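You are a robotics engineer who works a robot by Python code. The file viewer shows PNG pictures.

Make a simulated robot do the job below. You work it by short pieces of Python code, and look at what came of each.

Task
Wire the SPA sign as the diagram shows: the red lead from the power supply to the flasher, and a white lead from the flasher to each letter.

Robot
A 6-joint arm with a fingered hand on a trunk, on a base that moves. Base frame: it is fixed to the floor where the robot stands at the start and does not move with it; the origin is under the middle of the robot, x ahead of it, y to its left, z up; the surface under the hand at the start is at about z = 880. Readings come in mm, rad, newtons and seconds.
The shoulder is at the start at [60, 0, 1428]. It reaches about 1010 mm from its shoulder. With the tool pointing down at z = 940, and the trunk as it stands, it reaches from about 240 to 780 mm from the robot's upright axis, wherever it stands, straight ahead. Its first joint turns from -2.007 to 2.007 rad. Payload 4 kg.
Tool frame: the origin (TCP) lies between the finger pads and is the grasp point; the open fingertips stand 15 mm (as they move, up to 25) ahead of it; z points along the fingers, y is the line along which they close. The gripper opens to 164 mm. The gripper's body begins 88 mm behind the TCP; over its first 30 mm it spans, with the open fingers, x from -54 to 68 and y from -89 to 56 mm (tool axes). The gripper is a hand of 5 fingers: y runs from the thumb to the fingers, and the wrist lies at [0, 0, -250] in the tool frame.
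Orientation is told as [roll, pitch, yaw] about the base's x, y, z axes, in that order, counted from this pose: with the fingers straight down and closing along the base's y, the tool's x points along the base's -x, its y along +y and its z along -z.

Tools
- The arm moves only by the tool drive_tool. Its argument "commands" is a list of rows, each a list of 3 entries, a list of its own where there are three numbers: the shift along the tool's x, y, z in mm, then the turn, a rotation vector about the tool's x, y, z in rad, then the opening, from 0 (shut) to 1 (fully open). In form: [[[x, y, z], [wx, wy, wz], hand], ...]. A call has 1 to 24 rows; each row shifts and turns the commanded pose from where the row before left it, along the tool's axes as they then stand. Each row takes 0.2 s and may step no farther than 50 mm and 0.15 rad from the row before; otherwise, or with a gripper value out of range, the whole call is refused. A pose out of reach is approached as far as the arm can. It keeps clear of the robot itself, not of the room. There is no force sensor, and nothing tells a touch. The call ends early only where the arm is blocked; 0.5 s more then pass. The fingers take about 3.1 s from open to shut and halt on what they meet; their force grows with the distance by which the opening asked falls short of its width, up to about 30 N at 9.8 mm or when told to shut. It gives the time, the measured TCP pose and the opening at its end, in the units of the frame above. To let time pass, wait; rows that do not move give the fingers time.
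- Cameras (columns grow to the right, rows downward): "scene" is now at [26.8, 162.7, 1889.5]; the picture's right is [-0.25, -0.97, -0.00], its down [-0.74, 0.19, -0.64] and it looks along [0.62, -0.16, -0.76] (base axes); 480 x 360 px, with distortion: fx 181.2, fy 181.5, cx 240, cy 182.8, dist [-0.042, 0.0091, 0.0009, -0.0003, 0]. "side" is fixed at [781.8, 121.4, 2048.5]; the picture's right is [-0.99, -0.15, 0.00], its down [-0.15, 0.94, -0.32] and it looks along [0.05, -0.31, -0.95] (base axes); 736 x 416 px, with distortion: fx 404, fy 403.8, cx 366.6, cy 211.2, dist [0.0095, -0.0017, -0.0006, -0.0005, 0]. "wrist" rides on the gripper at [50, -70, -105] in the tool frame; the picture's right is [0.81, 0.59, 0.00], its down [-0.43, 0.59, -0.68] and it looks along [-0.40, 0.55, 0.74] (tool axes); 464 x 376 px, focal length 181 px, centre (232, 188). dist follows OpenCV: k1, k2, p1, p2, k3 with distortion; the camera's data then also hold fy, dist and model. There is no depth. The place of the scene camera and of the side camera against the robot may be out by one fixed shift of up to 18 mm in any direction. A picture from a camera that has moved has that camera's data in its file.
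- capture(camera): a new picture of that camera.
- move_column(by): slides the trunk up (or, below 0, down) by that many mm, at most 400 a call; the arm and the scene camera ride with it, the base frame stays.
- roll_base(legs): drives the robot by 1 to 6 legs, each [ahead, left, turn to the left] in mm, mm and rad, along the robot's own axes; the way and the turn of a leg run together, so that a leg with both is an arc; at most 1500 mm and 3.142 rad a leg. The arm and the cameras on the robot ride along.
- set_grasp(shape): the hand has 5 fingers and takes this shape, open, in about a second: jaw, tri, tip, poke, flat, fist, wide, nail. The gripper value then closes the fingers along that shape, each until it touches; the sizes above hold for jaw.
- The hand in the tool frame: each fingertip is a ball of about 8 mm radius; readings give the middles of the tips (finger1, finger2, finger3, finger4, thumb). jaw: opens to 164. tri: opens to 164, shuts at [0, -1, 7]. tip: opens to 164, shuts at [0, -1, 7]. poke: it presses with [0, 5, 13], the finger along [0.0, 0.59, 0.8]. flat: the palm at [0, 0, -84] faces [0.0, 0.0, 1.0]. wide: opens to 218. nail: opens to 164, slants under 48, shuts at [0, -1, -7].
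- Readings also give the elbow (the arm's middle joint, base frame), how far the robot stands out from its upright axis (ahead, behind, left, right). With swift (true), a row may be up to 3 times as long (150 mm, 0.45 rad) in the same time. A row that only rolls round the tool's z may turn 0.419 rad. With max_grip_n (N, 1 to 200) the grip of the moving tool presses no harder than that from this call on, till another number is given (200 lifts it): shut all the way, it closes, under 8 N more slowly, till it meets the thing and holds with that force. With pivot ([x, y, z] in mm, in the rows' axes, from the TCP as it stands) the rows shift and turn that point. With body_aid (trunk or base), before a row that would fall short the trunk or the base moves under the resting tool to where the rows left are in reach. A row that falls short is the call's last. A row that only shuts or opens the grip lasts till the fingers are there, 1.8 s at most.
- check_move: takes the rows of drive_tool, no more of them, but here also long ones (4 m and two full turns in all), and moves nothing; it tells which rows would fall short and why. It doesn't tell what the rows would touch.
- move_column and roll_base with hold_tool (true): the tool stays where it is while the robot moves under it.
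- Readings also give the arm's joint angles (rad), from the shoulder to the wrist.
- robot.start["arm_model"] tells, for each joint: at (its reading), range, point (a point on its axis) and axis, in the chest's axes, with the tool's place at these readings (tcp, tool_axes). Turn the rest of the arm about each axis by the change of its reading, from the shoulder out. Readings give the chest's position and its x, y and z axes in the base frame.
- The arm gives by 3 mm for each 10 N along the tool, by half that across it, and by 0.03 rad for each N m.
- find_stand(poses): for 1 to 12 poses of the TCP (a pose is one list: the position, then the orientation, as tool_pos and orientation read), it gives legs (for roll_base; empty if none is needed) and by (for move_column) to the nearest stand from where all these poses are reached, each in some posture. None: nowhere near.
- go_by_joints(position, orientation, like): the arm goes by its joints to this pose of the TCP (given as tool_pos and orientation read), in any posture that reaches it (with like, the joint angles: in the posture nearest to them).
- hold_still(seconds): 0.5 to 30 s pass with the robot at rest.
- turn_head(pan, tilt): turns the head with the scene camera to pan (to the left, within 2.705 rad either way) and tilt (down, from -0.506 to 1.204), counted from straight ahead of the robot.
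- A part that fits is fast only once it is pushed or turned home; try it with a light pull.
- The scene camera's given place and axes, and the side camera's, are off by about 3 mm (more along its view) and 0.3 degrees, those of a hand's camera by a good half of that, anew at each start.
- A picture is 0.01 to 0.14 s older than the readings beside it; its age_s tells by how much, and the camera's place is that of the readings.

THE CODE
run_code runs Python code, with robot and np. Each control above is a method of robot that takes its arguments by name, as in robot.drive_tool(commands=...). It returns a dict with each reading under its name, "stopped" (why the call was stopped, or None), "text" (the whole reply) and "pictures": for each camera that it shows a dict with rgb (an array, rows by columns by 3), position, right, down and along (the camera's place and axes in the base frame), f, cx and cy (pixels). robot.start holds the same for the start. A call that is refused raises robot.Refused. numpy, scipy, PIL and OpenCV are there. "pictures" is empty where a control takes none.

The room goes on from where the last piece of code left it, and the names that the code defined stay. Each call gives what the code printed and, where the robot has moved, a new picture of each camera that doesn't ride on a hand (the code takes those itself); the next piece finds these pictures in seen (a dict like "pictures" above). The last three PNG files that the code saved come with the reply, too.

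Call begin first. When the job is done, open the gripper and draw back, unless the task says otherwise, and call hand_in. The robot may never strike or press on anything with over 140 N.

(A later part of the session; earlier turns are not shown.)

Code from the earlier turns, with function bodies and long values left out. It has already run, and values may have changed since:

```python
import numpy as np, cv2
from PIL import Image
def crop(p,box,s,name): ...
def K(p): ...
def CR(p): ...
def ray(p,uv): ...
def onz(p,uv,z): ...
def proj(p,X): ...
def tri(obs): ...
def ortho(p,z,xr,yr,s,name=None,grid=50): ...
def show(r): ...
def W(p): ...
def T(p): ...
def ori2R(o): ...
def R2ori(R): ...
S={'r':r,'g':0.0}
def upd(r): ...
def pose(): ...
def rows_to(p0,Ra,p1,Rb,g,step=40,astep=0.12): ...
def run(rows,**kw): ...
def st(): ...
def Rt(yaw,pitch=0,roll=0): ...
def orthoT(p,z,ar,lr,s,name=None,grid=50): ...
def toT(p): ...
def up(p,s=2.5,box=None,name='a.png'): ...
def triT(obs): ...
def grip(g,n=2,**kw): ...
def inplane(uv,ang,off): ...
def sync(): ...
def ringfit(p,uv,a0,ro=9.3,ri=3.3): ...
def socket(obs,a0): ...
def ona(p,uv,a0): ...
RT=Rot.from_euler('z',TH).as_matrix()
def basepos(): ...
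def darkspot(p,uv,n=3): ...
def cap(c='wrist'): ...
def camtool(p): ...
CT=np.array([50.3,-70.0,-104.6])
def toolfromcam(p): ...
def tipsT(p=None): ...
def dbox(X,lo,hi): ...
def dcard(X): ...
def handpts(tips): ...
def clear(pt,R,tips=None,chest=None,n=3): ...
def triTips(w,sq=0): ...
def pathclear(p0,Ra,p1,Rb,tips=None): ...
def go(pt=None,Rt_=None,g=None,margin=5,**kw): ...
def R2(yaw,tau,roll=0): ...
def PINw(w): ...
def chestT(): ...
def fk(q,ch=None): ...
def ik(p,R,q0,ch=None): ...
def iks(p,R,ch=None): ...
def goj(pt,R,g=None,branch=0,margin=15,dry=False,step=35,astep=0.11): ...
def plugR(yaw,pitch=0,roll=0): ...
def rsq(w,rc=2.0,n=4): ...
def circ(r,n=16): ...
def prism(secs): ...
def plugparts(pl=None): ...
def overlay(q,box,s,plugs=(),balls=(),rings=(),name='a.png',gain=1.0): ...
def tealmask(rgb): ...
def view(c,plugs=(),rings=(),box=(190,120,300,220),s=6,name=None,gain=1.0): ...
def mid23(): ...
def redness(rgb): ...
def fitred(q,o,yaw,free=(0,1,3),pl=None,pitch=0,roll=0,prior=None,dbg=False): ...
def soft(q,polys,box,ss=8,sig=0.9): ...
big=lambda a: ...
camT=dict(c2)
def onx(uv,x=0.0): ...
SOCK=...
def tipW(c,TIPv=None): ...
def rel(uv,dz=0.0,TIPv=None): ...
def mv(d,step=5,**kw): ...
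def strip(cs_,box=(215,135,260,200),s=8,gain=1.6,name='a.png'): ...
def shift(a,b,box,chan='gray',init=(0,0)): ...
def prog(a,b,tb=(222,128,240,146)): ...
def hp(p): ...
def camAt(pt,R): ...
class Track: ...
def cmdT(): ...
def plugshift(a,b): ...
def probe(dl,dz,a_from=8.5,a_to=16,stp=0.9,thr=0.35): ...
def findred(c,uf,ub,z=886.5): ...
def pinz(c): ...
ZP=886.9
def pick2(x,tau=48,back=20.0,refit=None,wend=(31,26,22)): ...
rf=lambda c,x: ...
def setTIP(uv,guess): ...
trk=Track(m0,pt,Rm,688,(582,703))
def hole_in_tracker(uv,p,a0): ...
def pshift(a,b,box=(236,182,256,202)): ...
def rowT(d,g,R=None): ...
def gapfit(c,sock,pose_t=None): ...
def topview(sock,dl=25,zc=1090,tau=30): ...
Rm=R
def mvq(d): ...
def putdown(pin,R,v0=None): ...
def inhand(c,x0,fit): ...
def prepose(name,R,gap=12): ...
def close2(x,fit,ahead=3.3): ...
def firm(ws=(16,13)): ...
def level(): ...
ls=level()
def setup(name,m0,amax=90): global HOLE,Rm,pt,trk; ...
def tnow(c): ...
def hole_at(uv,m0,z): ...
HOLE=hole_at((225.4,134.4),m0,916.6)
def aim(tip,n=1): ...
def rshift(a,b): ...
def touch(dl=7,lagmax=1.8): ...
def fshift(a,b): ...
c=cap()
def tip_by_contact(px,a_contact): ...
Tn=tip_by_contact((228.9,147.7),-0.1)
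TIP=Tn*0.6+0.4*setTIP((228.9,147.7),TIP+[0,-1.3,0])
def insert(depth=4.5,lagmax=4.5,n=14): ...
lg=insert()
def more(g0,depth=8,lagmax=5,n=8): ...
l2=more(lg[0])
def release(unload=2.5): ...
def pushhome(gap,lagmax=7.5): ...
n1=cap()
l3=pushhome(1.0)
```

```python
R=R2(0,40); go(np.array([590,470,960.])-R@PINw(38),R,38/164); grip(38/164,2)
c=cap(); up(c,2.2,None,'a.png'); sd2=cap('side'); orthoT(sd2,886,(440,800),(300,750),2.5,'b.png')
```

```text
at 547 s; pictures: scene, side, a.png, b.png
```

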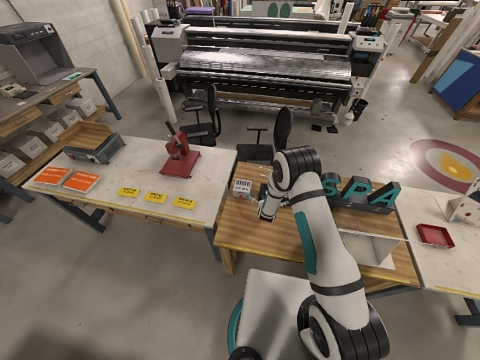

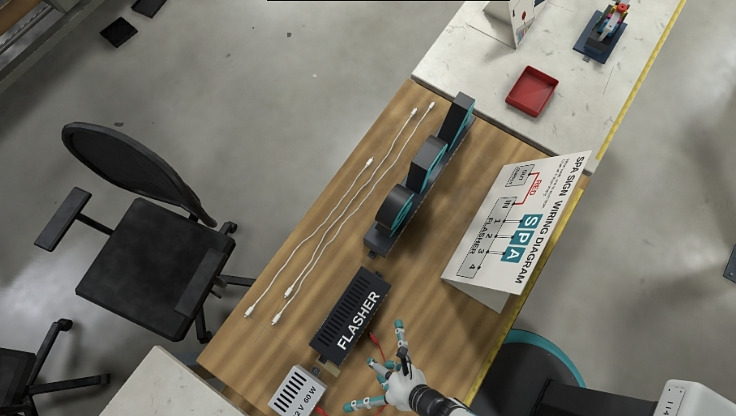

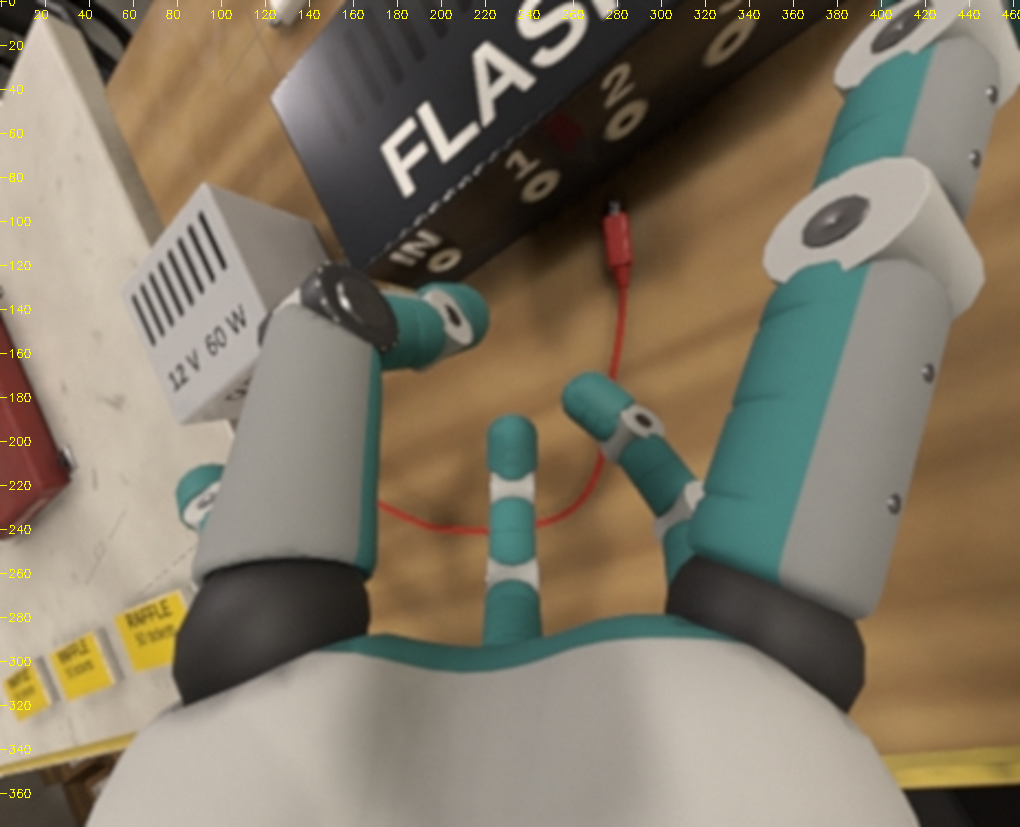

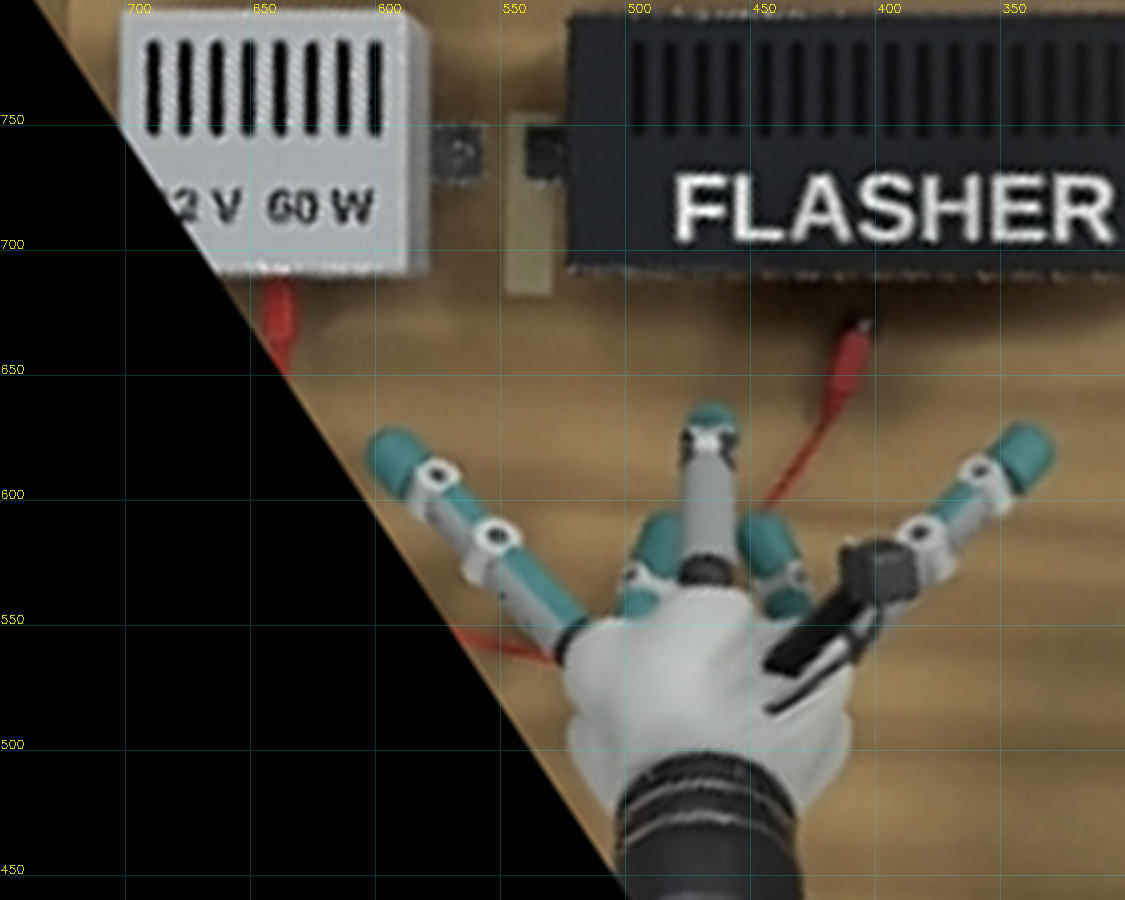

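```python
x=findred(c,(279,97),(281,118),ZP)
def base_to(l=None,a=None,**kw):
    ch=chestT()[0]; dl=0 if l is None else l-ch[1]; da=0 if a is None else a-ch[0]
    r=upd(robot.roll_base(legs=[[float(da),float(dl),0]],**kw)); sync(); basepos(); st()
go(np.array([560,560,1020.])-R@PINw(38),R)
base_to(l=140)
R=R2(-4,48); ax=plugR(x[3])[:,0]; pin=x[:3]-ax*16; pin[2]=889.5
print(clear(pin-R@PINw(38),R,triTips(38)),iks(pin-R@PINw(38),R)[0])
go(pin+[-10,0,25]-R@PINw(38),R); c=cap(); x=rf(c,x); print(x); view(c,[(x[:3],plugR(*x[3:]))],box=(200,125,290,225),s=8,name='b.png')
```

```text
plug [663.5 414.4 886.9 -20.9   0.    0. ] 5.8
chest(table) [   0.2  138.  1428.3] heading 0.2
t 550.0 TCP(table) [ 575.4  404.2 1041.3] rpy(table,deg) [-40.   -0.3  90.1] w 38.0 q [-0.639, 0.909, 0.0, 1.976, -2.251, 0.513, -0.3]
[(-3.3, 'flasher', 'Ttip'), (0.4, 'table', 'f2tip'), (44.0, 'supply', 'f4tip')] (0.64, array([-0.615,  1.389,  0.   ,  1.46 , -2.221,  0.633, -0.311]))
[663.18693367 415.128496   886.9        -20.8816854    0.           0.        ]
at 551 s; pictures: scene, side, b.png
```

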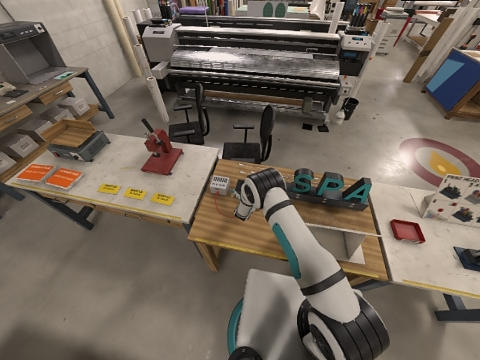

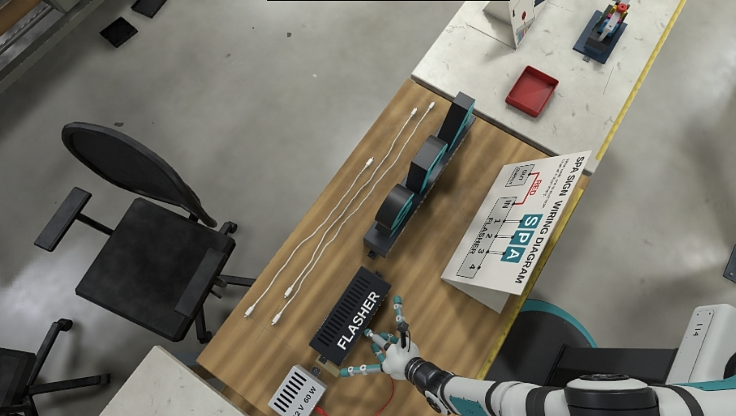

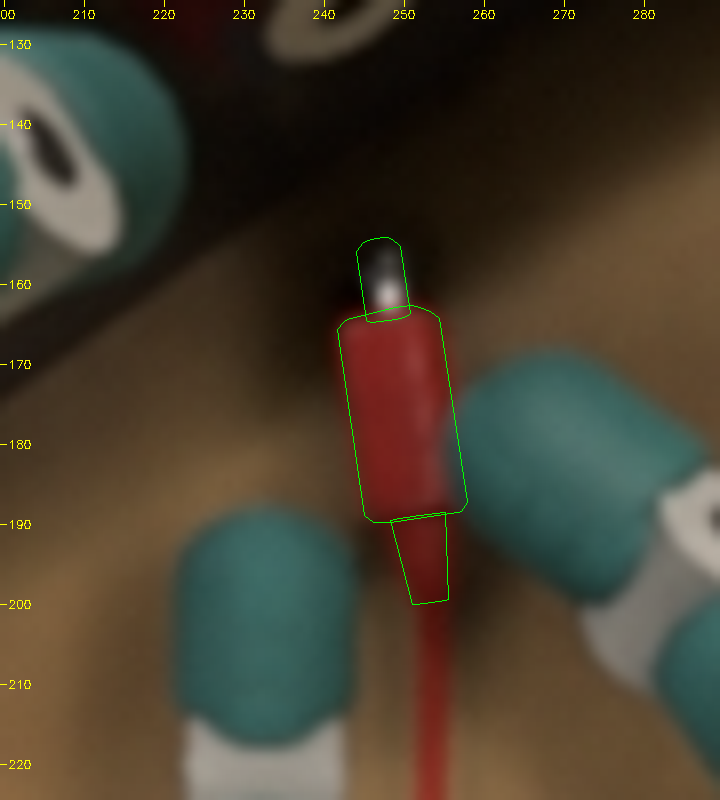

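```python
R=R2(-4,50); pin=x[:3]-plugR(x[3])[:,0]*20.5; pin[2]=889.5; print(clear(pin-R@PINw(36),R,triTips(36)))
grip(36/164,2); go(pin+[0,0,14]-R@PINw(36),R,margin=2); go(pin+[0,0,0.8]-R@PINw(36),R,margin=None,chk=False,step=8)
for w in (31,26,21):
    go(pin+[0,0,-1]-R@PINw(w),R,w/164,margin=None,chk=False,max_grip_n=10); grip(w/164,3)
k1=cap(); mv([-5,0,8],step=5); k2=cap()
R=R2(0,50); go(np.array([605,480,897.])-R@PINw(21),R,step=12,margin=None); k3=cap()
strip([k1,k2,k3],box=(212,135,272,205),s=8,gain=1.3)
```

```text
[(0.4, 'table', 'f2tip'), (3.7, 'flasher', 'Ttip'), (42.7, 'supply', 'f4tip')]
at 561 s; pictures: scene, side, a.png
```

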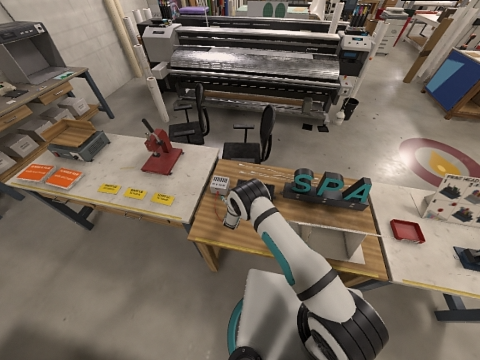

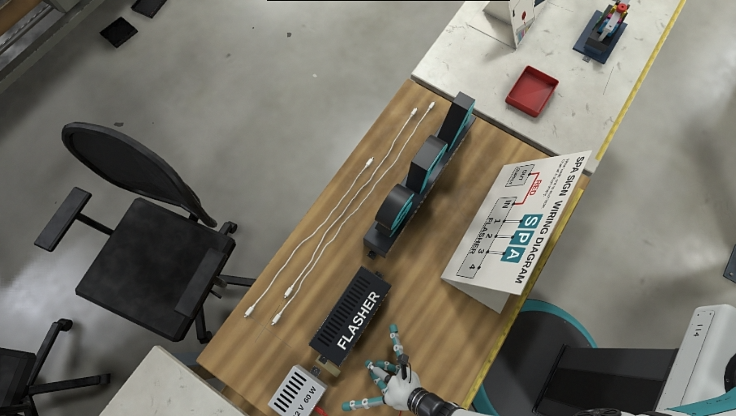

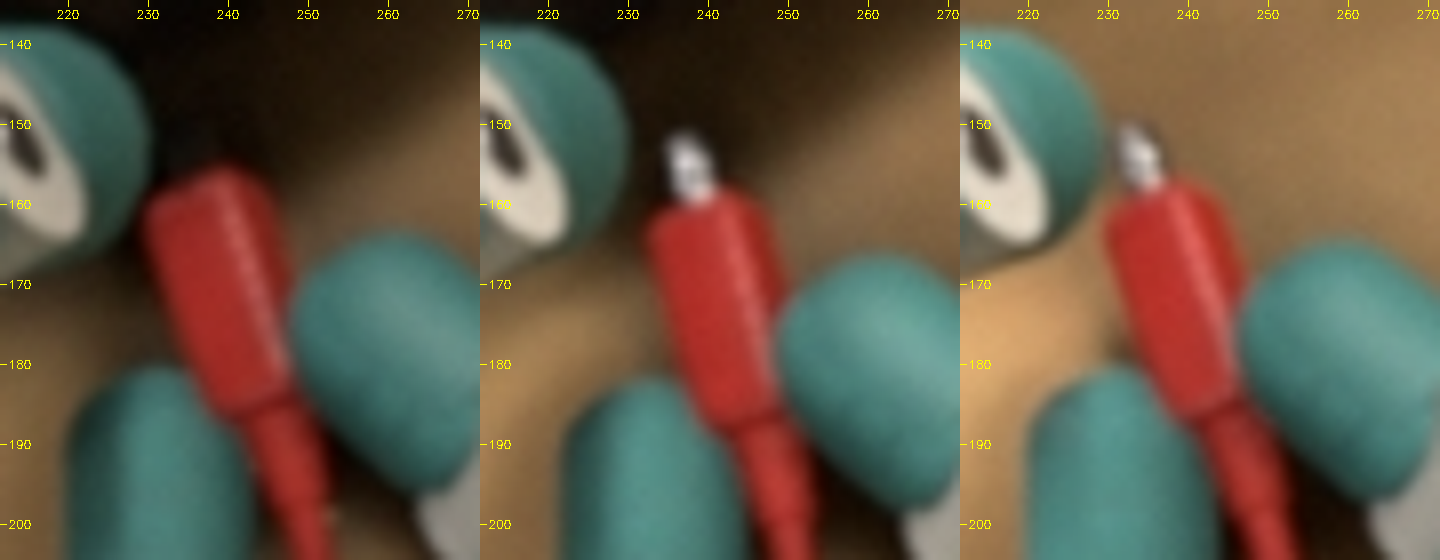

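```python
def regrip(x,fit,tau=50,ahead=3.3):
    R=RT.T@S['cR']; pin=T(S['cp'])+R@PINw(S['g']*164); pin[2]=889.5
    go(pin-R@PINw(S['g']*164),R,margin=None,chk=False,step=4)
    go(pin+[0,0,0.5]-R@PINw(34),R,34/164,margin=None,chk=False); grip(34/164,3)
    c=cap(); x=fit(c,x); print(np.round(x,1)); R=R2(x[3],tau); go(pin+[0,0,1]-R@PINw(34),R,margin=None,chk=False)
    return close2(x,fit,ahead)
k_tab,o=regrip(np.array([626,479,ZP,-5,0,0]),rf)
ks=firm(); ls=level(); oo=inhand(ls[3],o['x'],rf); mv([0,0,12],step=6); upd(robot.hold_still(seconds=1)); ls.append(cap())
ims=[view(k_tab,[(o['x'][:3],plugR(*o['x'][3:]))],box=(220,140,260,202),s=13,gain=1.4),view(ls[3],[(oo['x'][:3],plugR(*oo['x'][3:]))],box=(220,140,260,202),s=13,gain=1.4),view(ls[4],box=(220,140,260,202),s=13,gain=1.4)]
Image.fromarray(np.hstack(ims)).save('a.png')
```

```text
[626.1 477.9 886.9  -5.3   0.    0. ]
corr [-0.1 -0.6  0. ]
tip [ 2.  -3.4 31.9] rear [ 0.7 19.1  5.1] pinch ahead of rear 3.3 tip px [231.9 151.1]
16 16.3 [[112.6, -36.1, -11.1], [11.2, 13.1, 6.7], [-11.0, 15.3, 7.4], [-112.8, -37.1, -11.3], [0.2, -15.7, 6.8]]
13 12.4 [[112.7, -35.8, -11.8], [11.0, 11.7, 7.1], [-11.2, 11.8, 6.8], [-111.0, -36.1, -9.1], [-0.5, -13.1, 6.7]]
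[606.7 481.2 896.9] [112.7, -35.8, -11.8]
[606.4 481.1 892.7] [112.7, -35.8, -11.8]
[606.3 481.4 890. ] [112.7, -35.8, -11.8]
[606.7 481.  889.5] [112.7, -35.8, -11.8]
tip [ 1.6 -6.6 32.2] rear [ 0.2 16.   5.4] pinch ahead of rear 3.8 tip px [229.4 148.5]
at 586 s; pictures: scene, side, a.png
```

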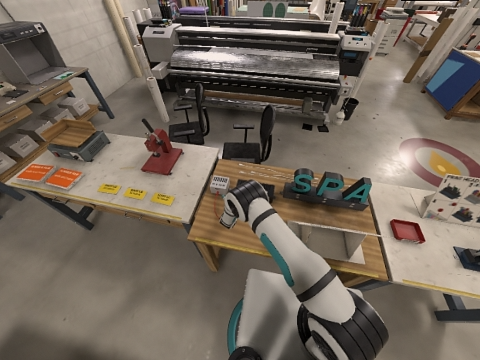

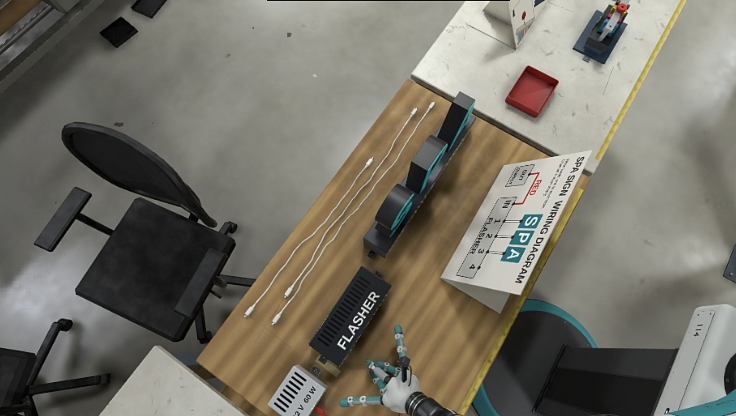

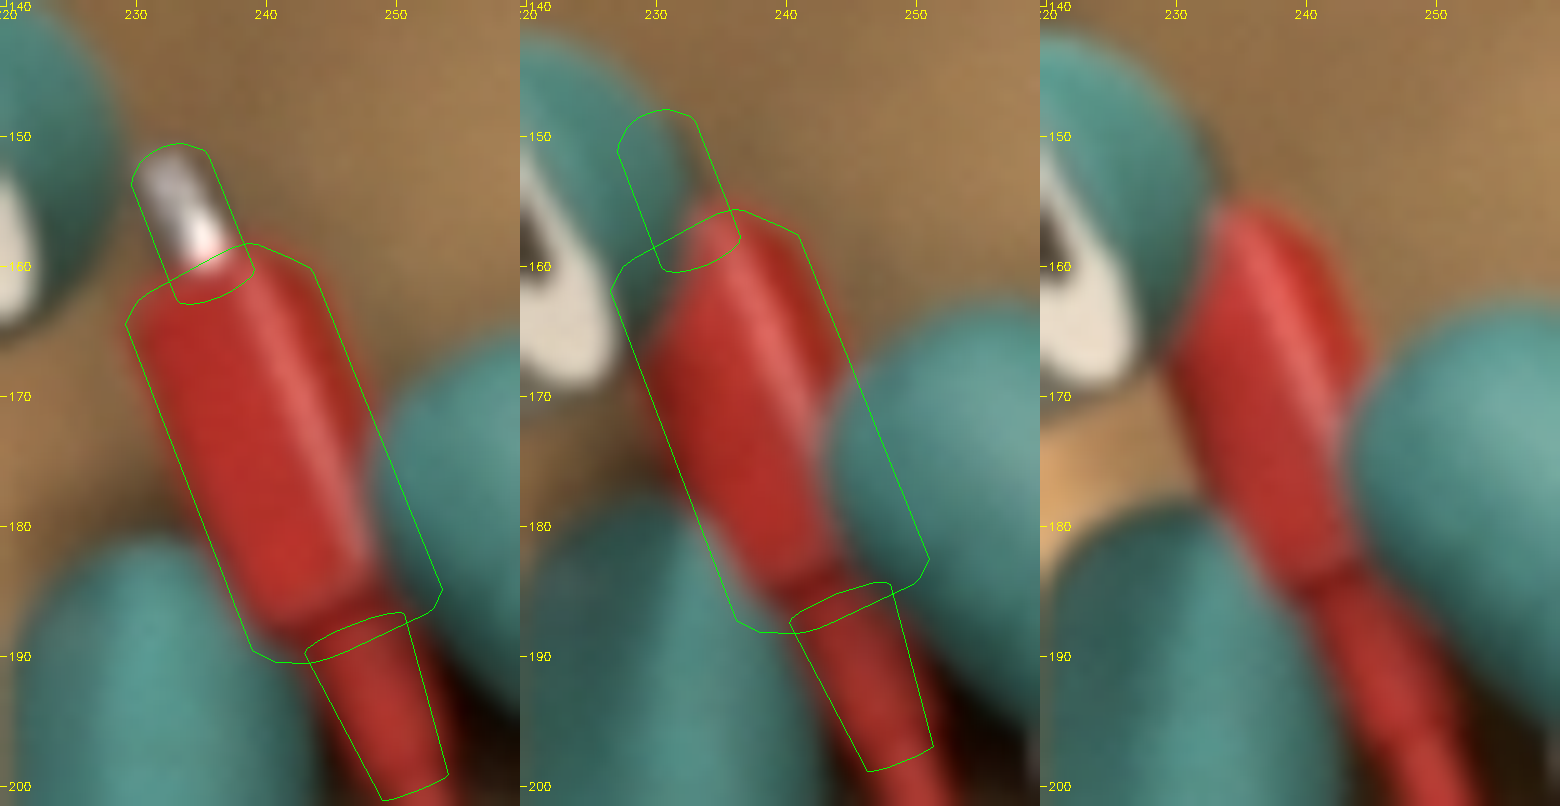

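```python
TIP=setTIP((229.8,148.6),np.array([1,-5.2,34.4])); print(TIP); air=ls[4]
def ringpx(c,uv0,a0):
    "centre of the ring by model fit, using the tracker-frame camera"
    return ringfit(c,uv0,a0)[0]
R=R2(2,53); m0=prepose('IN',R,gap=19); setup('IN',m0)
h=ringpx(m0,proj(toT(m0),SOCK['IN']),686.8); HOLE=hole_at(h,m0,916.6); print(h,HOLE,'plug shift',rshift(air,m0))
```

```text
[ 0.99897657 -5.24886155 34.42239484]
[(4.7, 'flasher', 'Ttip'), (13.0, 'supply', 'f4tip'), (29.7, 'table', 'f2')]
[667.4 498.4 918.2] [[112.7, -35.8, -11.8], [11.3, 10.5, 6.9], [-10.9, 10.6, 6.9], [-111.0, -37.1, -10.2], [-0.5, -13.1, 6.7]]
hole px [222.5 130.2]
hole px [224.2 130.2] at z [686.5 497.5 916.6] on plane [686.8 497.7 916.1] tip [667.5 498.3 917.6] n 11354
[223.11279606 130.36420723] [687.00233976 498.5220186  916.6       ] plug shift [-0.43 -0.15]
at 588 s; pictures: scene, side, a.png
```

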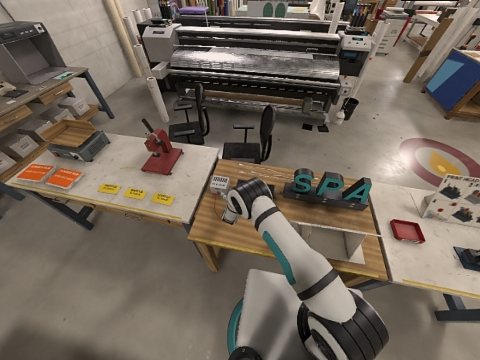

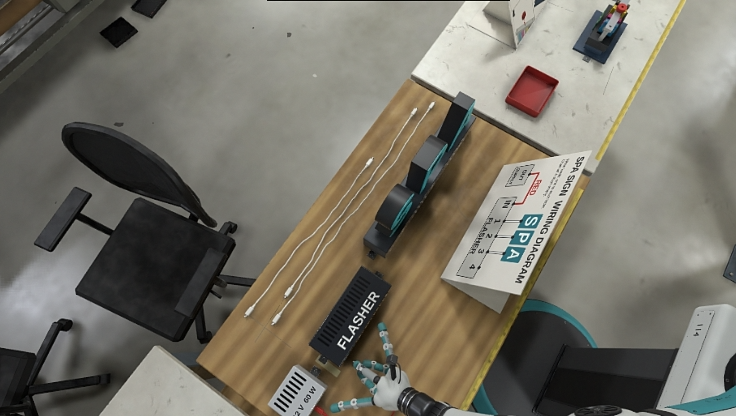

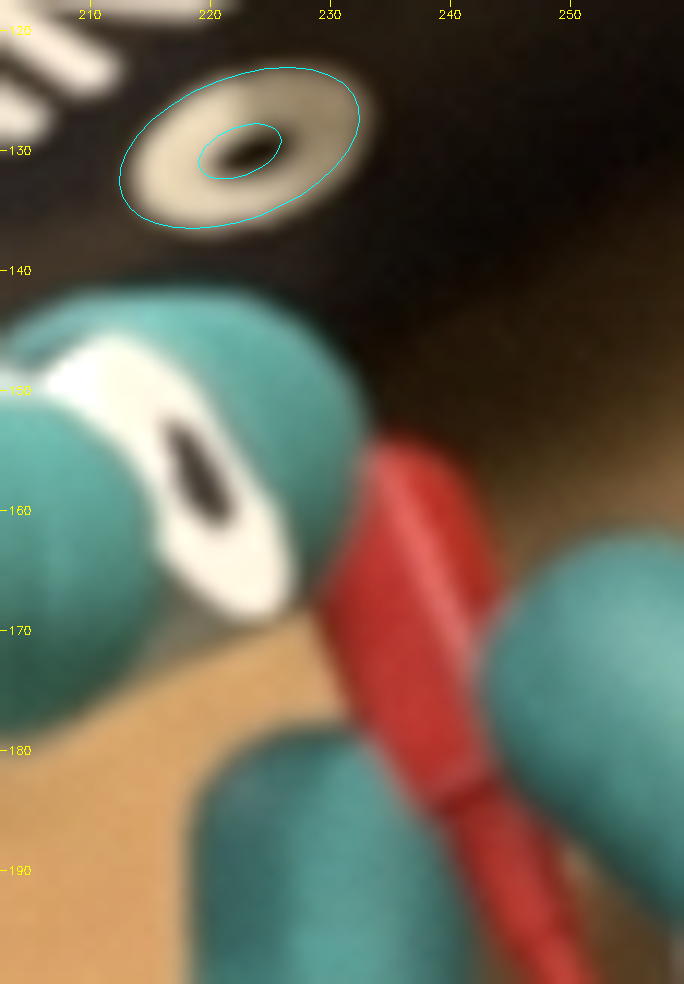

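```python
TIP=setTIP((229.4,148.4),TIP+[0,-0.4,0])
def insert(depth=5.0,lagmax=4.2,n=16,off=(0,0,0)):
    g0,tp=aim(HOLE+[-4,0,0]+np.array(off),2); print('start',np.round(tp-HOLE,2)); log=[g0]
    for i in range(n):
        mvq([1.0,0,0]); c=cap(); t=tnow(c); lag=(cmdT()[0]+S['off']-t)[0]; ps=rshift(g0,c); log.append(c); d=t+Rm@TIP-HOLE
        print(np.round(d,2),'lag %.1f'%lag,ps,c['tips'][0][0]); S['lag']=lag; S['depth']=d[0]
        if lag>lagmax or ps[1]>1.5 or d[0]-0.85*max(ps[1],0)>depth: break
        if lag>2.6 and d[0]<1.8: print('RIM'); break
    return log
lg=insert()
strip([lg[0]]+lg[-2:],box=(215,128,262,195),s=10,gain=1.8)
```

```text
start [-4.65  0.31 -0.02]
[-2.83 -0.08 -0.58] lag -0.6 [ 0.04 -0.14] 112.7
[-3.   -0.18 -0.63] lag 0.5 [-0.01 -0.48] 112.7
[-1.62  0.05 -1.  ] lag 0.2 [-0.17 -1.13] 112.7
[-0.08 -1.17 -0.63] lag -0.4 [-0.27 -1.06] 112.7
[ 0.11 -0.72 -1.37] lag 0.4 [-0.3  -1.18] 112.7
[ 0.67 -0.73 -0.96] lag 0.9 [-0.33 -1.1 ] 112.7
[ 1.58 -0.38 -0.65] lag 1.0 [-0.15 -0.92] 112.7
[ 2.04 -0.58 -0.31] lag 1.5 [-0.06 -0.7 ] 112.7
[ 2.71 -0.74 -0.31] lag 1.8 [-0.05 -0.56] 112.7
[ 3.19 -0.81 -0.65] lag 2.3 [-0.06 -0.49] 112.7
[ 3.55 -0.96 -0.45] lag 3.0 [-0.01 -0.47] 112.7
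[ 4.14 -0.99 -1.02] lag 3.4 [ 0.07 -0.32] 112.7
[ 4.8  -0.64 -1.57] lag 3.7 [0.18 0.07] 112.7
[ 5.24 -0.79 -1.4 ] lag 4.3 [0.29 0.21] 112.7
at 597 s; pictures: scene, side, a.png
```

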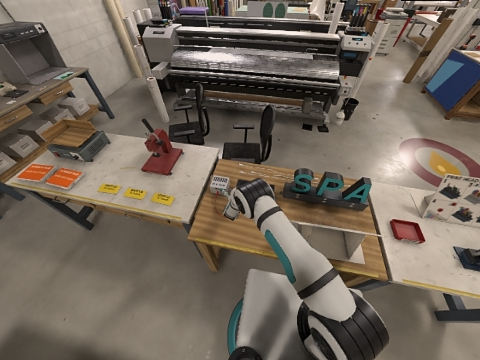

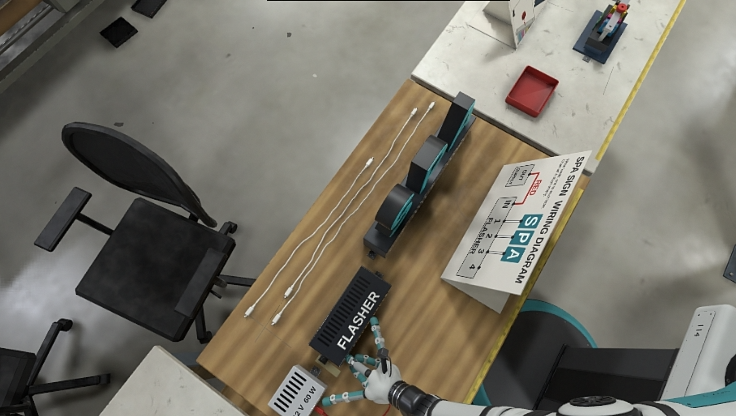

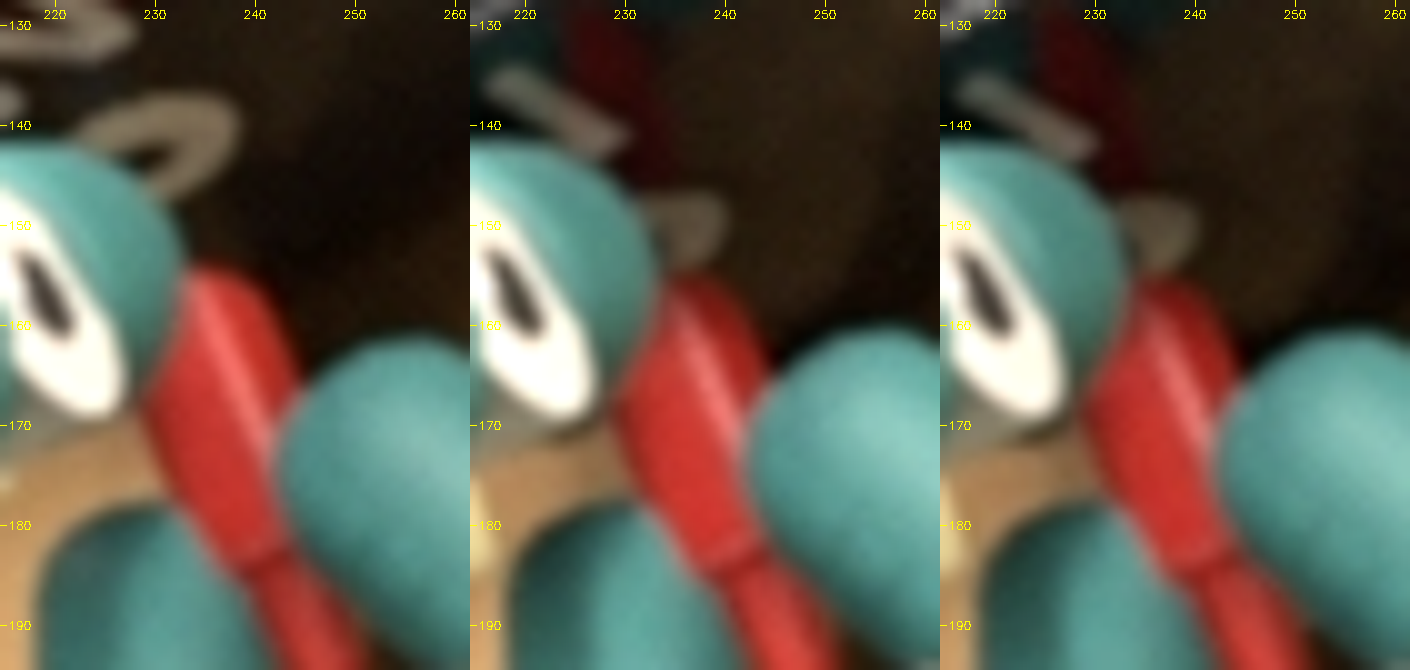

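```python
def release():
    log=[]
    for w,da,dz in ((17.5,-0.7,1.3),(22,-0.7,1.5),(26.5,-0.7,1.5),(31,-1.5,1.5),(35,-3,1.3)):
        r=run([rowT([da,0,dz],w/164),rowT([0,0,0],w/164),rowT([0,0,0],w/164)]); c=cap(); t=tnow(c); log.append(c)
        print(w,'pinch',np.round(t+Rm@(c['tips'][1]+c['tips'][2])/2-HOLE,1),'lag',np.round(cmdT()[0]+S['off']-t,1),c['tips'][[1,2,4]].tolist())
    mvq([-5,0,1]); mvq([-5,0,0]); log.append(cap())
    return log
rl=release()
strip([rl[0],rl[2],rl[3],rl[4],rl[5]],box=(215,130,260,200),s=7,gain=1.6)
n1=rl[-1]; print(gapfit(n1,HOLE,(tnow(n1),Rm)),HOLE)
```

```text
17.5 pinch [-27.1  -1.5   2.7] lag [2.1 0.5 0.8] [[11.7, 12.8, 6.2], [-9.8, 13.1, 5.7], [0.4, -16.5, 6.4]]
22 pinch [-27.7  -1.4   1.8] lag [0.5 0.6 1.6] [[11.2, 15.5, 5.7], [-9.8, 14.7, 5.9], [0.0, -18.3, 6.3]]
26.5 pinch [-33.8   1.4  -2.1] lag [3.1 0.2 1.7] [[9.0, 20.9, 7.4], [-12.6, 21.1, 6.1], [0.2, -21.9, 5.8]]
31 pinch [-34.3   0.2  -0.4] lag [ 2.4 -0.1  2.6] [[10.6, 19.6, 6.5], [-11.2, 20.3, 6.2], [0.6, -22.6, 6.4]]
35 pinch [-38.1  -0.3   2. ] lag [2.6 0.4 1.9] [[10.5, 19.5, 5.5], [-11.4, 20.5, 5.7], [-0.2, -26.7, 7.0]]
(array([666.1, 498.4, 916.6,  -0. ,   0. ,   0. ]), 21.1) [687.00233976 498.5220186  916.6       ]
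at 604 s; pictures: scene, side, a.png
```

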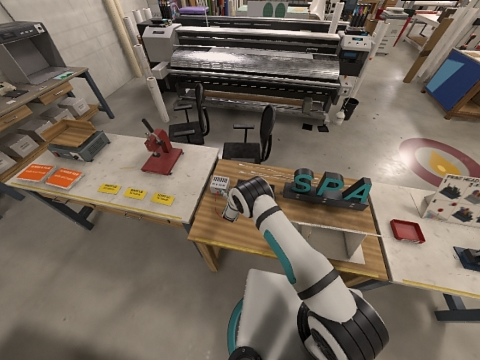

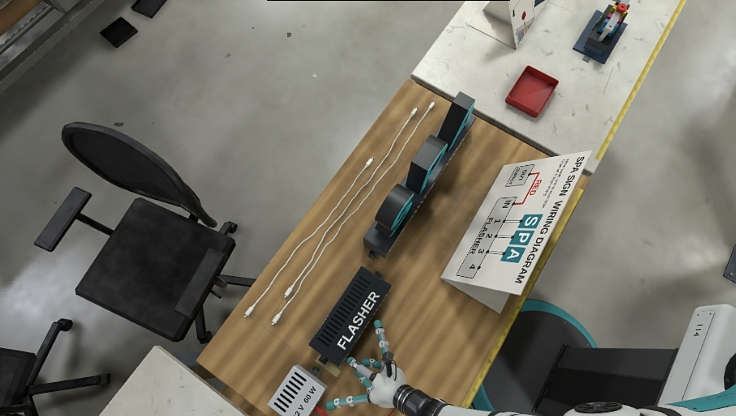

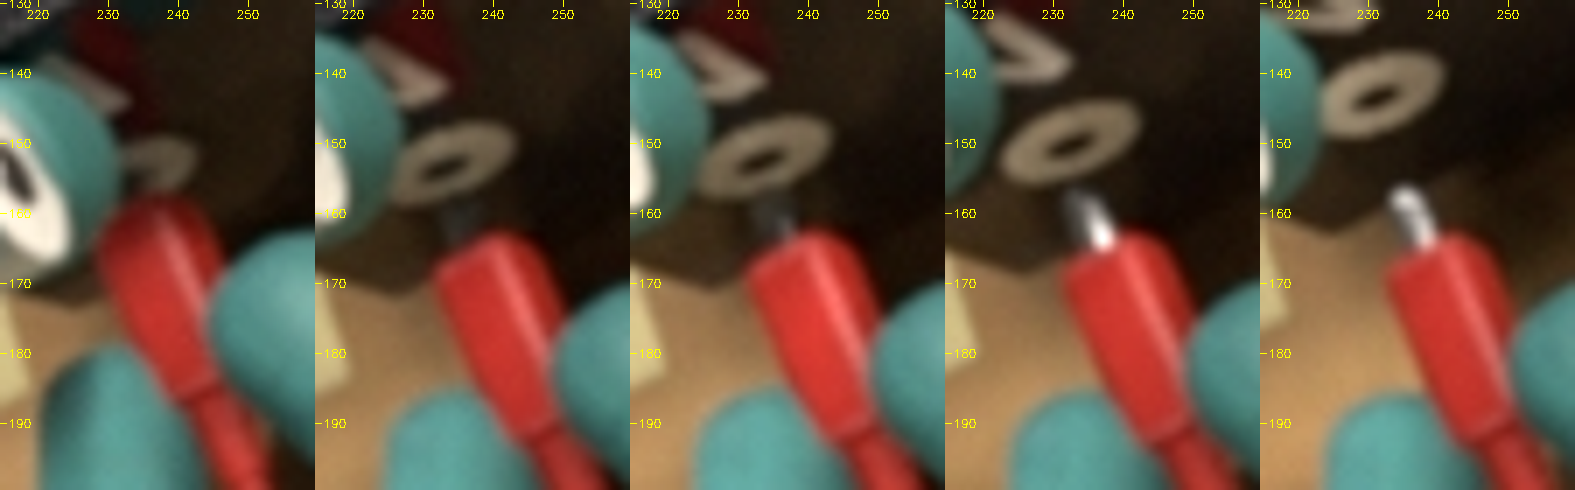

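```python
R=R2(0,50); v=np.array([0,20,6.])
go(np.array([610,490,905.])-R@v,R,step=10,margin=None); go(np.array([610,490,894.])-R@v,R,step=5,margin=None)
r=upd(robot.hold_still(seconds=2)); print(r['gripper_width'],r['fingertips']); print(r['text']); cs=[cap()]
for w in (38.5,42,46,50):
    r=grip(w/164,2); r=upd(robot.hold_still(seconds=1)); print(w,r['gripper_width'],r['fingertips']); cs.append(cap())
    if abs(r['fingertips'][1][0])>14: break
    mvq([0,0,1])
strip(cs,box=(215,140,275,210),s=6,gain=1.3)
```

```text
34.3 [[112.7, -35.8, -11.8], [14.6, 17.6, 5.7], [-15.1, 20.3, 7.0], [-112.0, -36.5, -10.5], [0.0, -25.8, 7.0]]
clock: 608.5
tool_pos: [767.5, 186.2, 917.4]
orientation: [-0.874, 0.004, 1.14]
gripper_width: 34.3
shape: tri
fingertips: [[112.7, -35.8, -11.8], [14.6, 17.6, 5.7], [-15.1, 20.3, 7.0], [-112.0, -36.5, -10.5], [0.0, -25.8, 7.0]]
joint angles: [-0.759, 1.389, 0.0, 1.454, -2.143, 0.684, -0.332]
elbow: [445.2, 214.4, 1453.8]
trunk travel left (down, up): [-957.0, 33.0]
robot x, y, heading: [57.8, 127.0, -0.428]
stands out: [654.0, 334.0, 477.0, 308.0]
chest position: [58.4, 126.0, 1429.1]
chest axes: [[0.91, -0.4146, -0.0007], [0.4146, 0.91, -0.0016], [0.0013, 0.0011, 1.0]]
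head pan, tilt: [0.201, 0.902]
38.5 38.1 [[112.7, -35.8, -11.8], [15.8, 20.9, 5.9], [-15.4, 22.3, 7.0], [-112.0, -36.5, -10.5], [-0.3, -27.5, 7.2]]
at 611 s; pictures: scene, side, a.png
```

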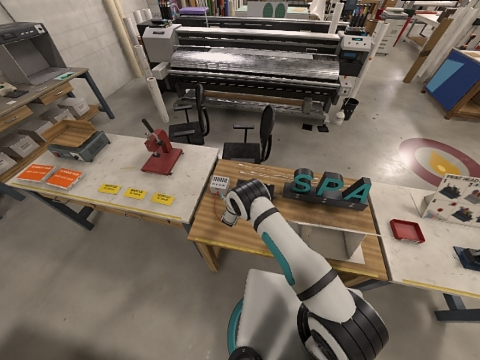

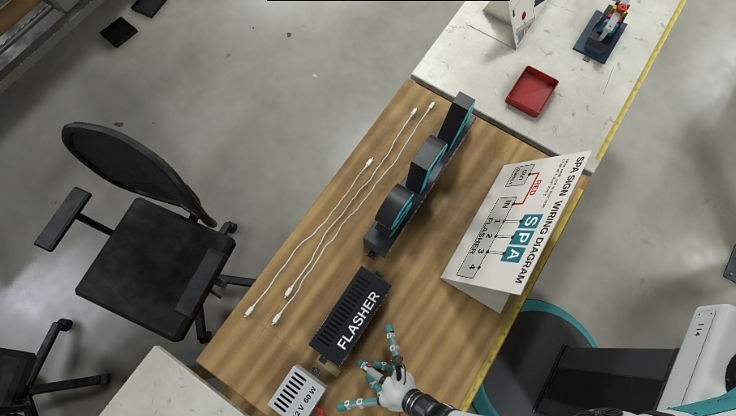

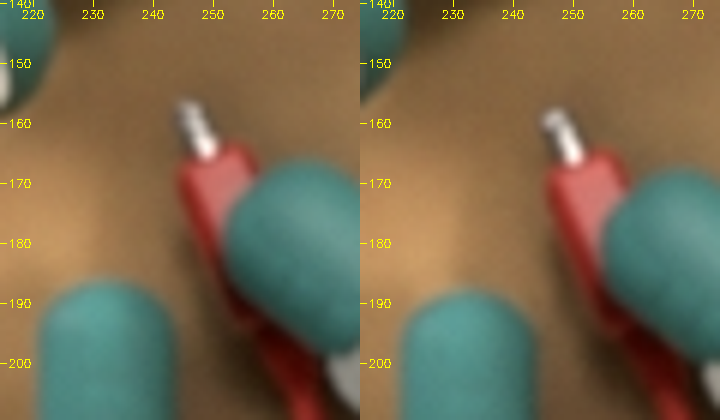

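```python
mv([-8,-8,22],step=8); upd(robot.hold_still(seconds=1)); c=cap(); view(c,box=(200,125,300,225),s=8,name='b.png')
def autored(c):
    a=c['rgb'].astype(float); m=((37*a[...,0]-72*a[...,1]+35*a[...,2])/37>35).astype('u1'); m[:100]=0; m[260:]=0; m[:,:180]=0; m[:,330:]=0
    dt=cv2.distanceTransform(m,cv2.DIST_L2,5); vv,uu=np.nonzero(dt>0.7*dt.max()); X=T(onz(c,np.c_[uu,vv].astype(float),ZP+1)); mu=X.mean(0)
    e=np.linalg.eigh(np.cov(X[:,:2].T))[1][:,1]; hd=(RT.T@c['tR'])@[0,-1,1]; e=e*np.sign(e@hd[:2]); yw=np.degrees(np.arctan2(e[1],e[0]))
    x,er=fitred(toT(c),[mu[0]+12*e[0],mu[1]+12*e[1],ZP],yw); print('plug',np.round(x,1),round(er,1)); return x
x=autored(c)
```

```text
plug [626.9 481.4 886.9  -3.4   0.    0. ] 6.4
at 613 s; pictures: scene, side, b.png
```

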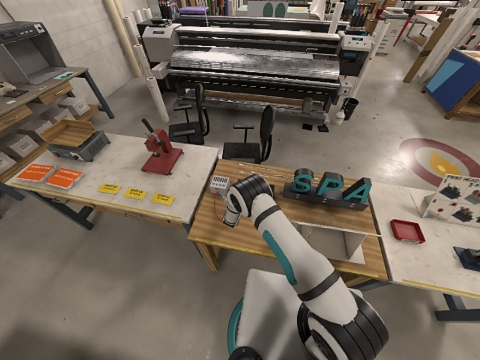

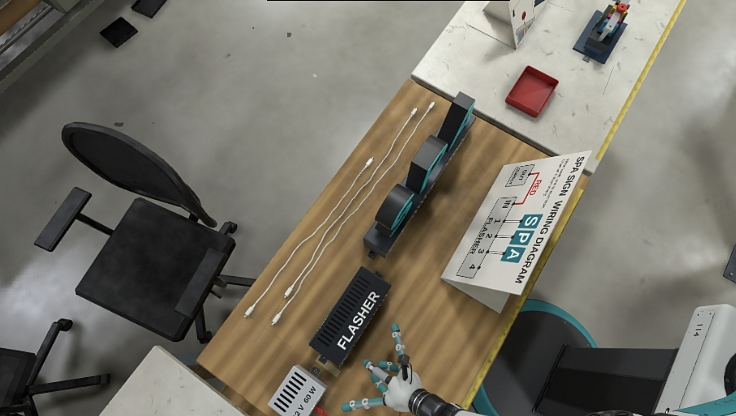

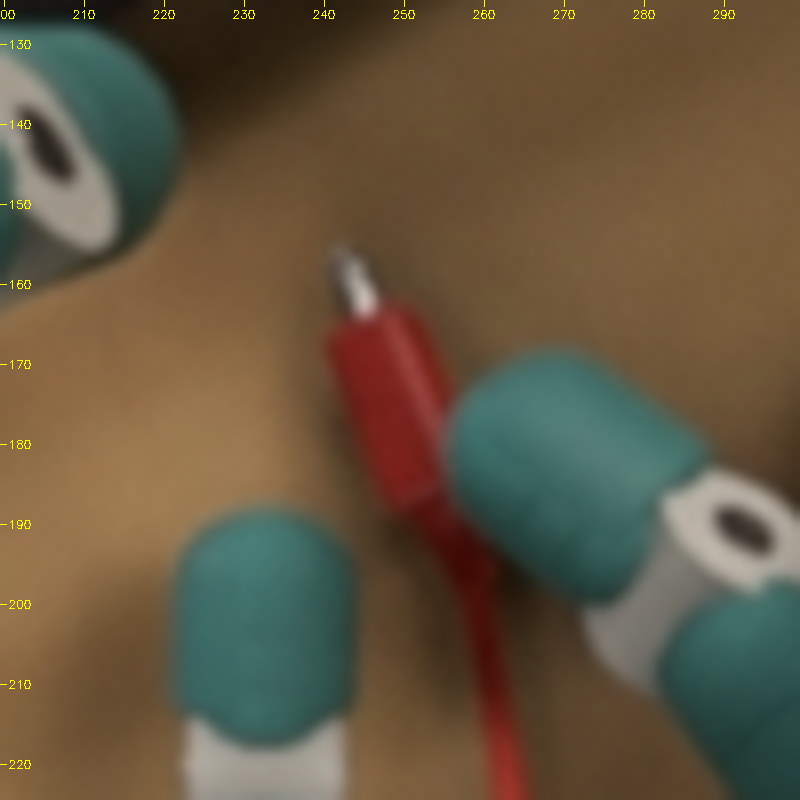

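```python
def approach2(x,fit,tau=50,ahead=3.3):
    R=R2(x[3],tau); pin=x[:3]-plugR(x[3])[:,0]*(25-ahead); pin[2]=889.5
    go(pin+[0,0,14]-R@PINw(38),R,38/164,step=20); grip(38/164,2); c=cap(); x=fit(c,x)
    R=R2(x[3],tau); pin=x[:3]-plugR(x[3])[:,0]*(25-ahead); pin[2]=889.5
    go(pin+[0,0,1]-R@PINw(38),R,margin=None,chk=False,step=8)
    return close2(x,fit,ahead)
def lg_(r,tag=''):
    f=np.array(r['fingertips']); print('  %s t %.1f w %.1f sep %.1f pinch y %.1f z %.1f T %.1f f1 %.0f'%(tag,r['clock'],r['gripper_width'],f[1,0]-f[2,0],f[1:3,1].mean(),f[1:3,2].mean(),f[4,1],f[0,0]))
k_tab,o=approach2(x,rf); ks=firm(); mvq([0,0,-10])
lg_(S['r'],'firm')
for i in range(3): lg_(grip(13/164,1,max_grip_n=1),'1N')
for w in (22,31):
    run([rowT([0,0,2.8],w/164)]); lg_(S['r'],str(w))
    for i in range(4): lg_(grip(w/164,1),str(w))
c=cap(); view(c,box=(200,125,300,225),s=8,name='b.png');
```

```text
corr [ 1.6 -0.6  0. ]
corr [ 1.4 -0.7  0. ]
tip [ 0.3 -4.3 31.5] rear [-0.7 18.3  4.8] pinch ahead of rear 3.9 tip px [229.7 151.6]
16 19.9 [[89.1, -29.0, 5.3], [11.4, 6.9, 3.3], [-12.6, 7.8, 3.1], [-88.9, -29.0, 4.7], [-0.2, -5.4, 0.5]]
13 16.7 [[89.1, -29.0, 5.3], [12.9, 4.9, 3.1], [-11.7, 5.0, 2.9], [-88.9, -29.0, 4.7], [-0.1, -4.3, -0.7]]
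  firm t 634.6 w 17.9 sep 24.6 pinch y 5.0 z 3.0 T -4.3 f1 89
  1N t 635.3 w 18.1 sep 23.0 pinch y 9.8 z 4.8 T -11.8 f1 89
  1N t 636.0 w 18.8 sep 24.7 pinch y 11.6 z 6.3 T -15.4 f1 106
  1N t 636.8 w 19.3 sep 24.7 pinch y 11.6 z 6.3 T -15.4 f1 109
  22 t 637.5 w 20.5 sep 25.4 pinch y 15.2 z 7.4 T -18.3 f1 110
  22 t 638.3 w 22.1 sep 24.2 pinch y 14.9 z 7.3 T -19.6 f1 113
  22 t 639.0 w 22.4 sep 23.8 pinch y 15.1 z 7.1 T -19.6 f1 113
  22 t 639.7 w 21.5 sep 23.8 pinch y 16.0 z 6.8 T -19.6 f1 113
  22 t 640.4 w 21.5 sep 23.8 pinch y 16.0 z 6.8 T -19.6 f1 113
  31 t 641.1 w 32.6 sep 23.6 pinch y 20.3 z 6.3 T -23.7 f1 113
  31 t 641.8 w 31.9 sep 24.4 pinch y 20.2 z 6.5 T -23.7 f1 113
  31 t 642.1 w 31.6 sep 24.4 pinch y 20.2 z 6.5 T -23.7 f1 113
  31 t 642.8 w 29.9 sep 26.9 pinch y 18.5 z 6.4 T -23.7 f1 113
  31 t 643.4 w 30.1 sep 26.3 pinch y 18.1 z 6.7 T -23.7 f1 113
at 644 s; pictures: scene, side, b.png
```

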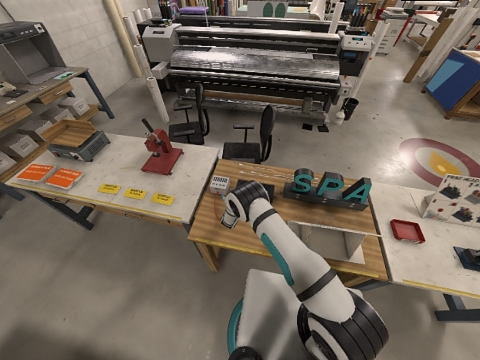

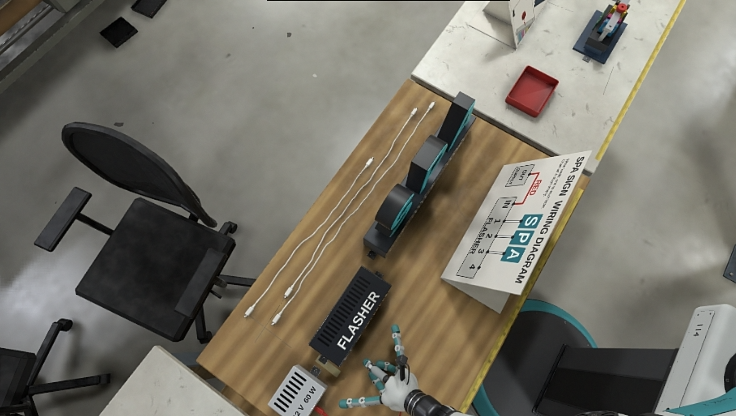

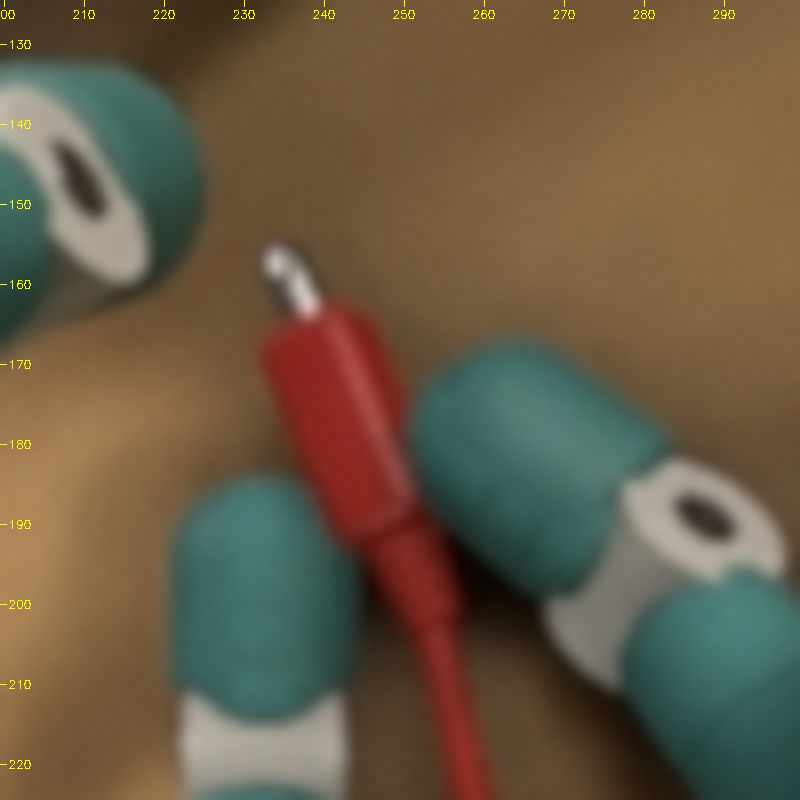

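```python
k_tab,o=regrip(o['x'],rf)
lg_(grip(19/164,3,max_grip_n=10),'19'); mv([0,0,5],step=8)
for w in (16,13):
    lg_(grip(w/164,1,max_grip_n=10),str(w))
    for i in range(5): lg_(upd(robot.hold_still(seconds=0.5)),str(w))
c1=cap()
for i in range(4): lg_(grip(13/164,1,max_grip_n=1),'1N')
lg_(upd(robot.hold_still(seconds=2)),'1N'); c2=cap()
strip([k_tab,c1,c2],box=(212,135,262,205),s=8,gain=1.3)
```

```text
[626.4 479.8 886.9  -4.3   0.    0. ]
corr [-2.  -0.3  0. ]
corr [-1.  -0.2  0. ]
tip [ 0.8 -2.8 33.1] rear [ 0.4 19.6  6.3] pinch ahead of rear 3.5 tip px [231.3 151.5]
  19 t 655.1 w 18.8 sep 24.5 pinch y 14.0 z 6.8 T -17.2 f1 108
  16 t 656.5 w 19.2 sep 25.3 pinch y 8.8 z 4.8 T -6.6 f1 106
  16 t 657.1 w 18.5 sep 24.0 pinch y 8.2 z 4.0 T -8.1 f1 98
  16 t 657.6 w 18.8 sep 24.4 pinch y 8.4 z 4.7 T -9.0 f1 92
  16 t 658.1 w 15.2 sep 26.0 pinch y 11.4 z 7.2 T -13.3 f1 102
  16 t 658.7 w 15.3 sep 23.2 pinch y 15.6 z 7.7 T -16.2 f1 112
  16 t 659.2 w 15.9 sep 23.1 pinch y 14.8 z 8.0 T -16.2 f1 113
  13 t 659.9 w 14.9 sep 24.0 pinch y 8.2 z 5.0 T -4.7 f1 107
  13 t 660.5 w 13.0 sep 24.7 pinch y 13.3 z 8.2 T -14.7 f1 113
  13 t 661.1 w 13.4 sep 23.7 pinch y 14.1 z 7.8 T -14.7 f1 113
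  13 t 661.6 w 13.7 sep 22.0 pinch y 12.9 z 8.2 T -14.7 f1 113
  13 t 662.2 w 13.6 sep 21.7 pinch y 12.2 z 7.0 T -14.7 f1 113
  13 t 662.7 w 13.6 sep 21.7 pinch y 12.2 z 7.0 T -14.7 f1 113
  1N t 663.4 w 13.7 sep 21.7 pinch y 12.2 z 7.0 T -14.7 f1 113
  1N t 664.1 w 13.6 sep 21.7 pinch y 12.2 z 7.0 T -14.7 f1 113
  1N t 664.8 w 13.6 sep 21.7 pinch y 12.2 z 7.0 T -14.7 f1 113
  1N t 665.5 w 13.6 sep 21.7 pinch y 12.2 z 7.0 T -14.7 f1 113
  1N t 667.5 w 13.1 sep 21.7 pinch y 12.2 z 7.0 T -14.7 f1 113
at 668 s; pictures: scene, side, a.png
```

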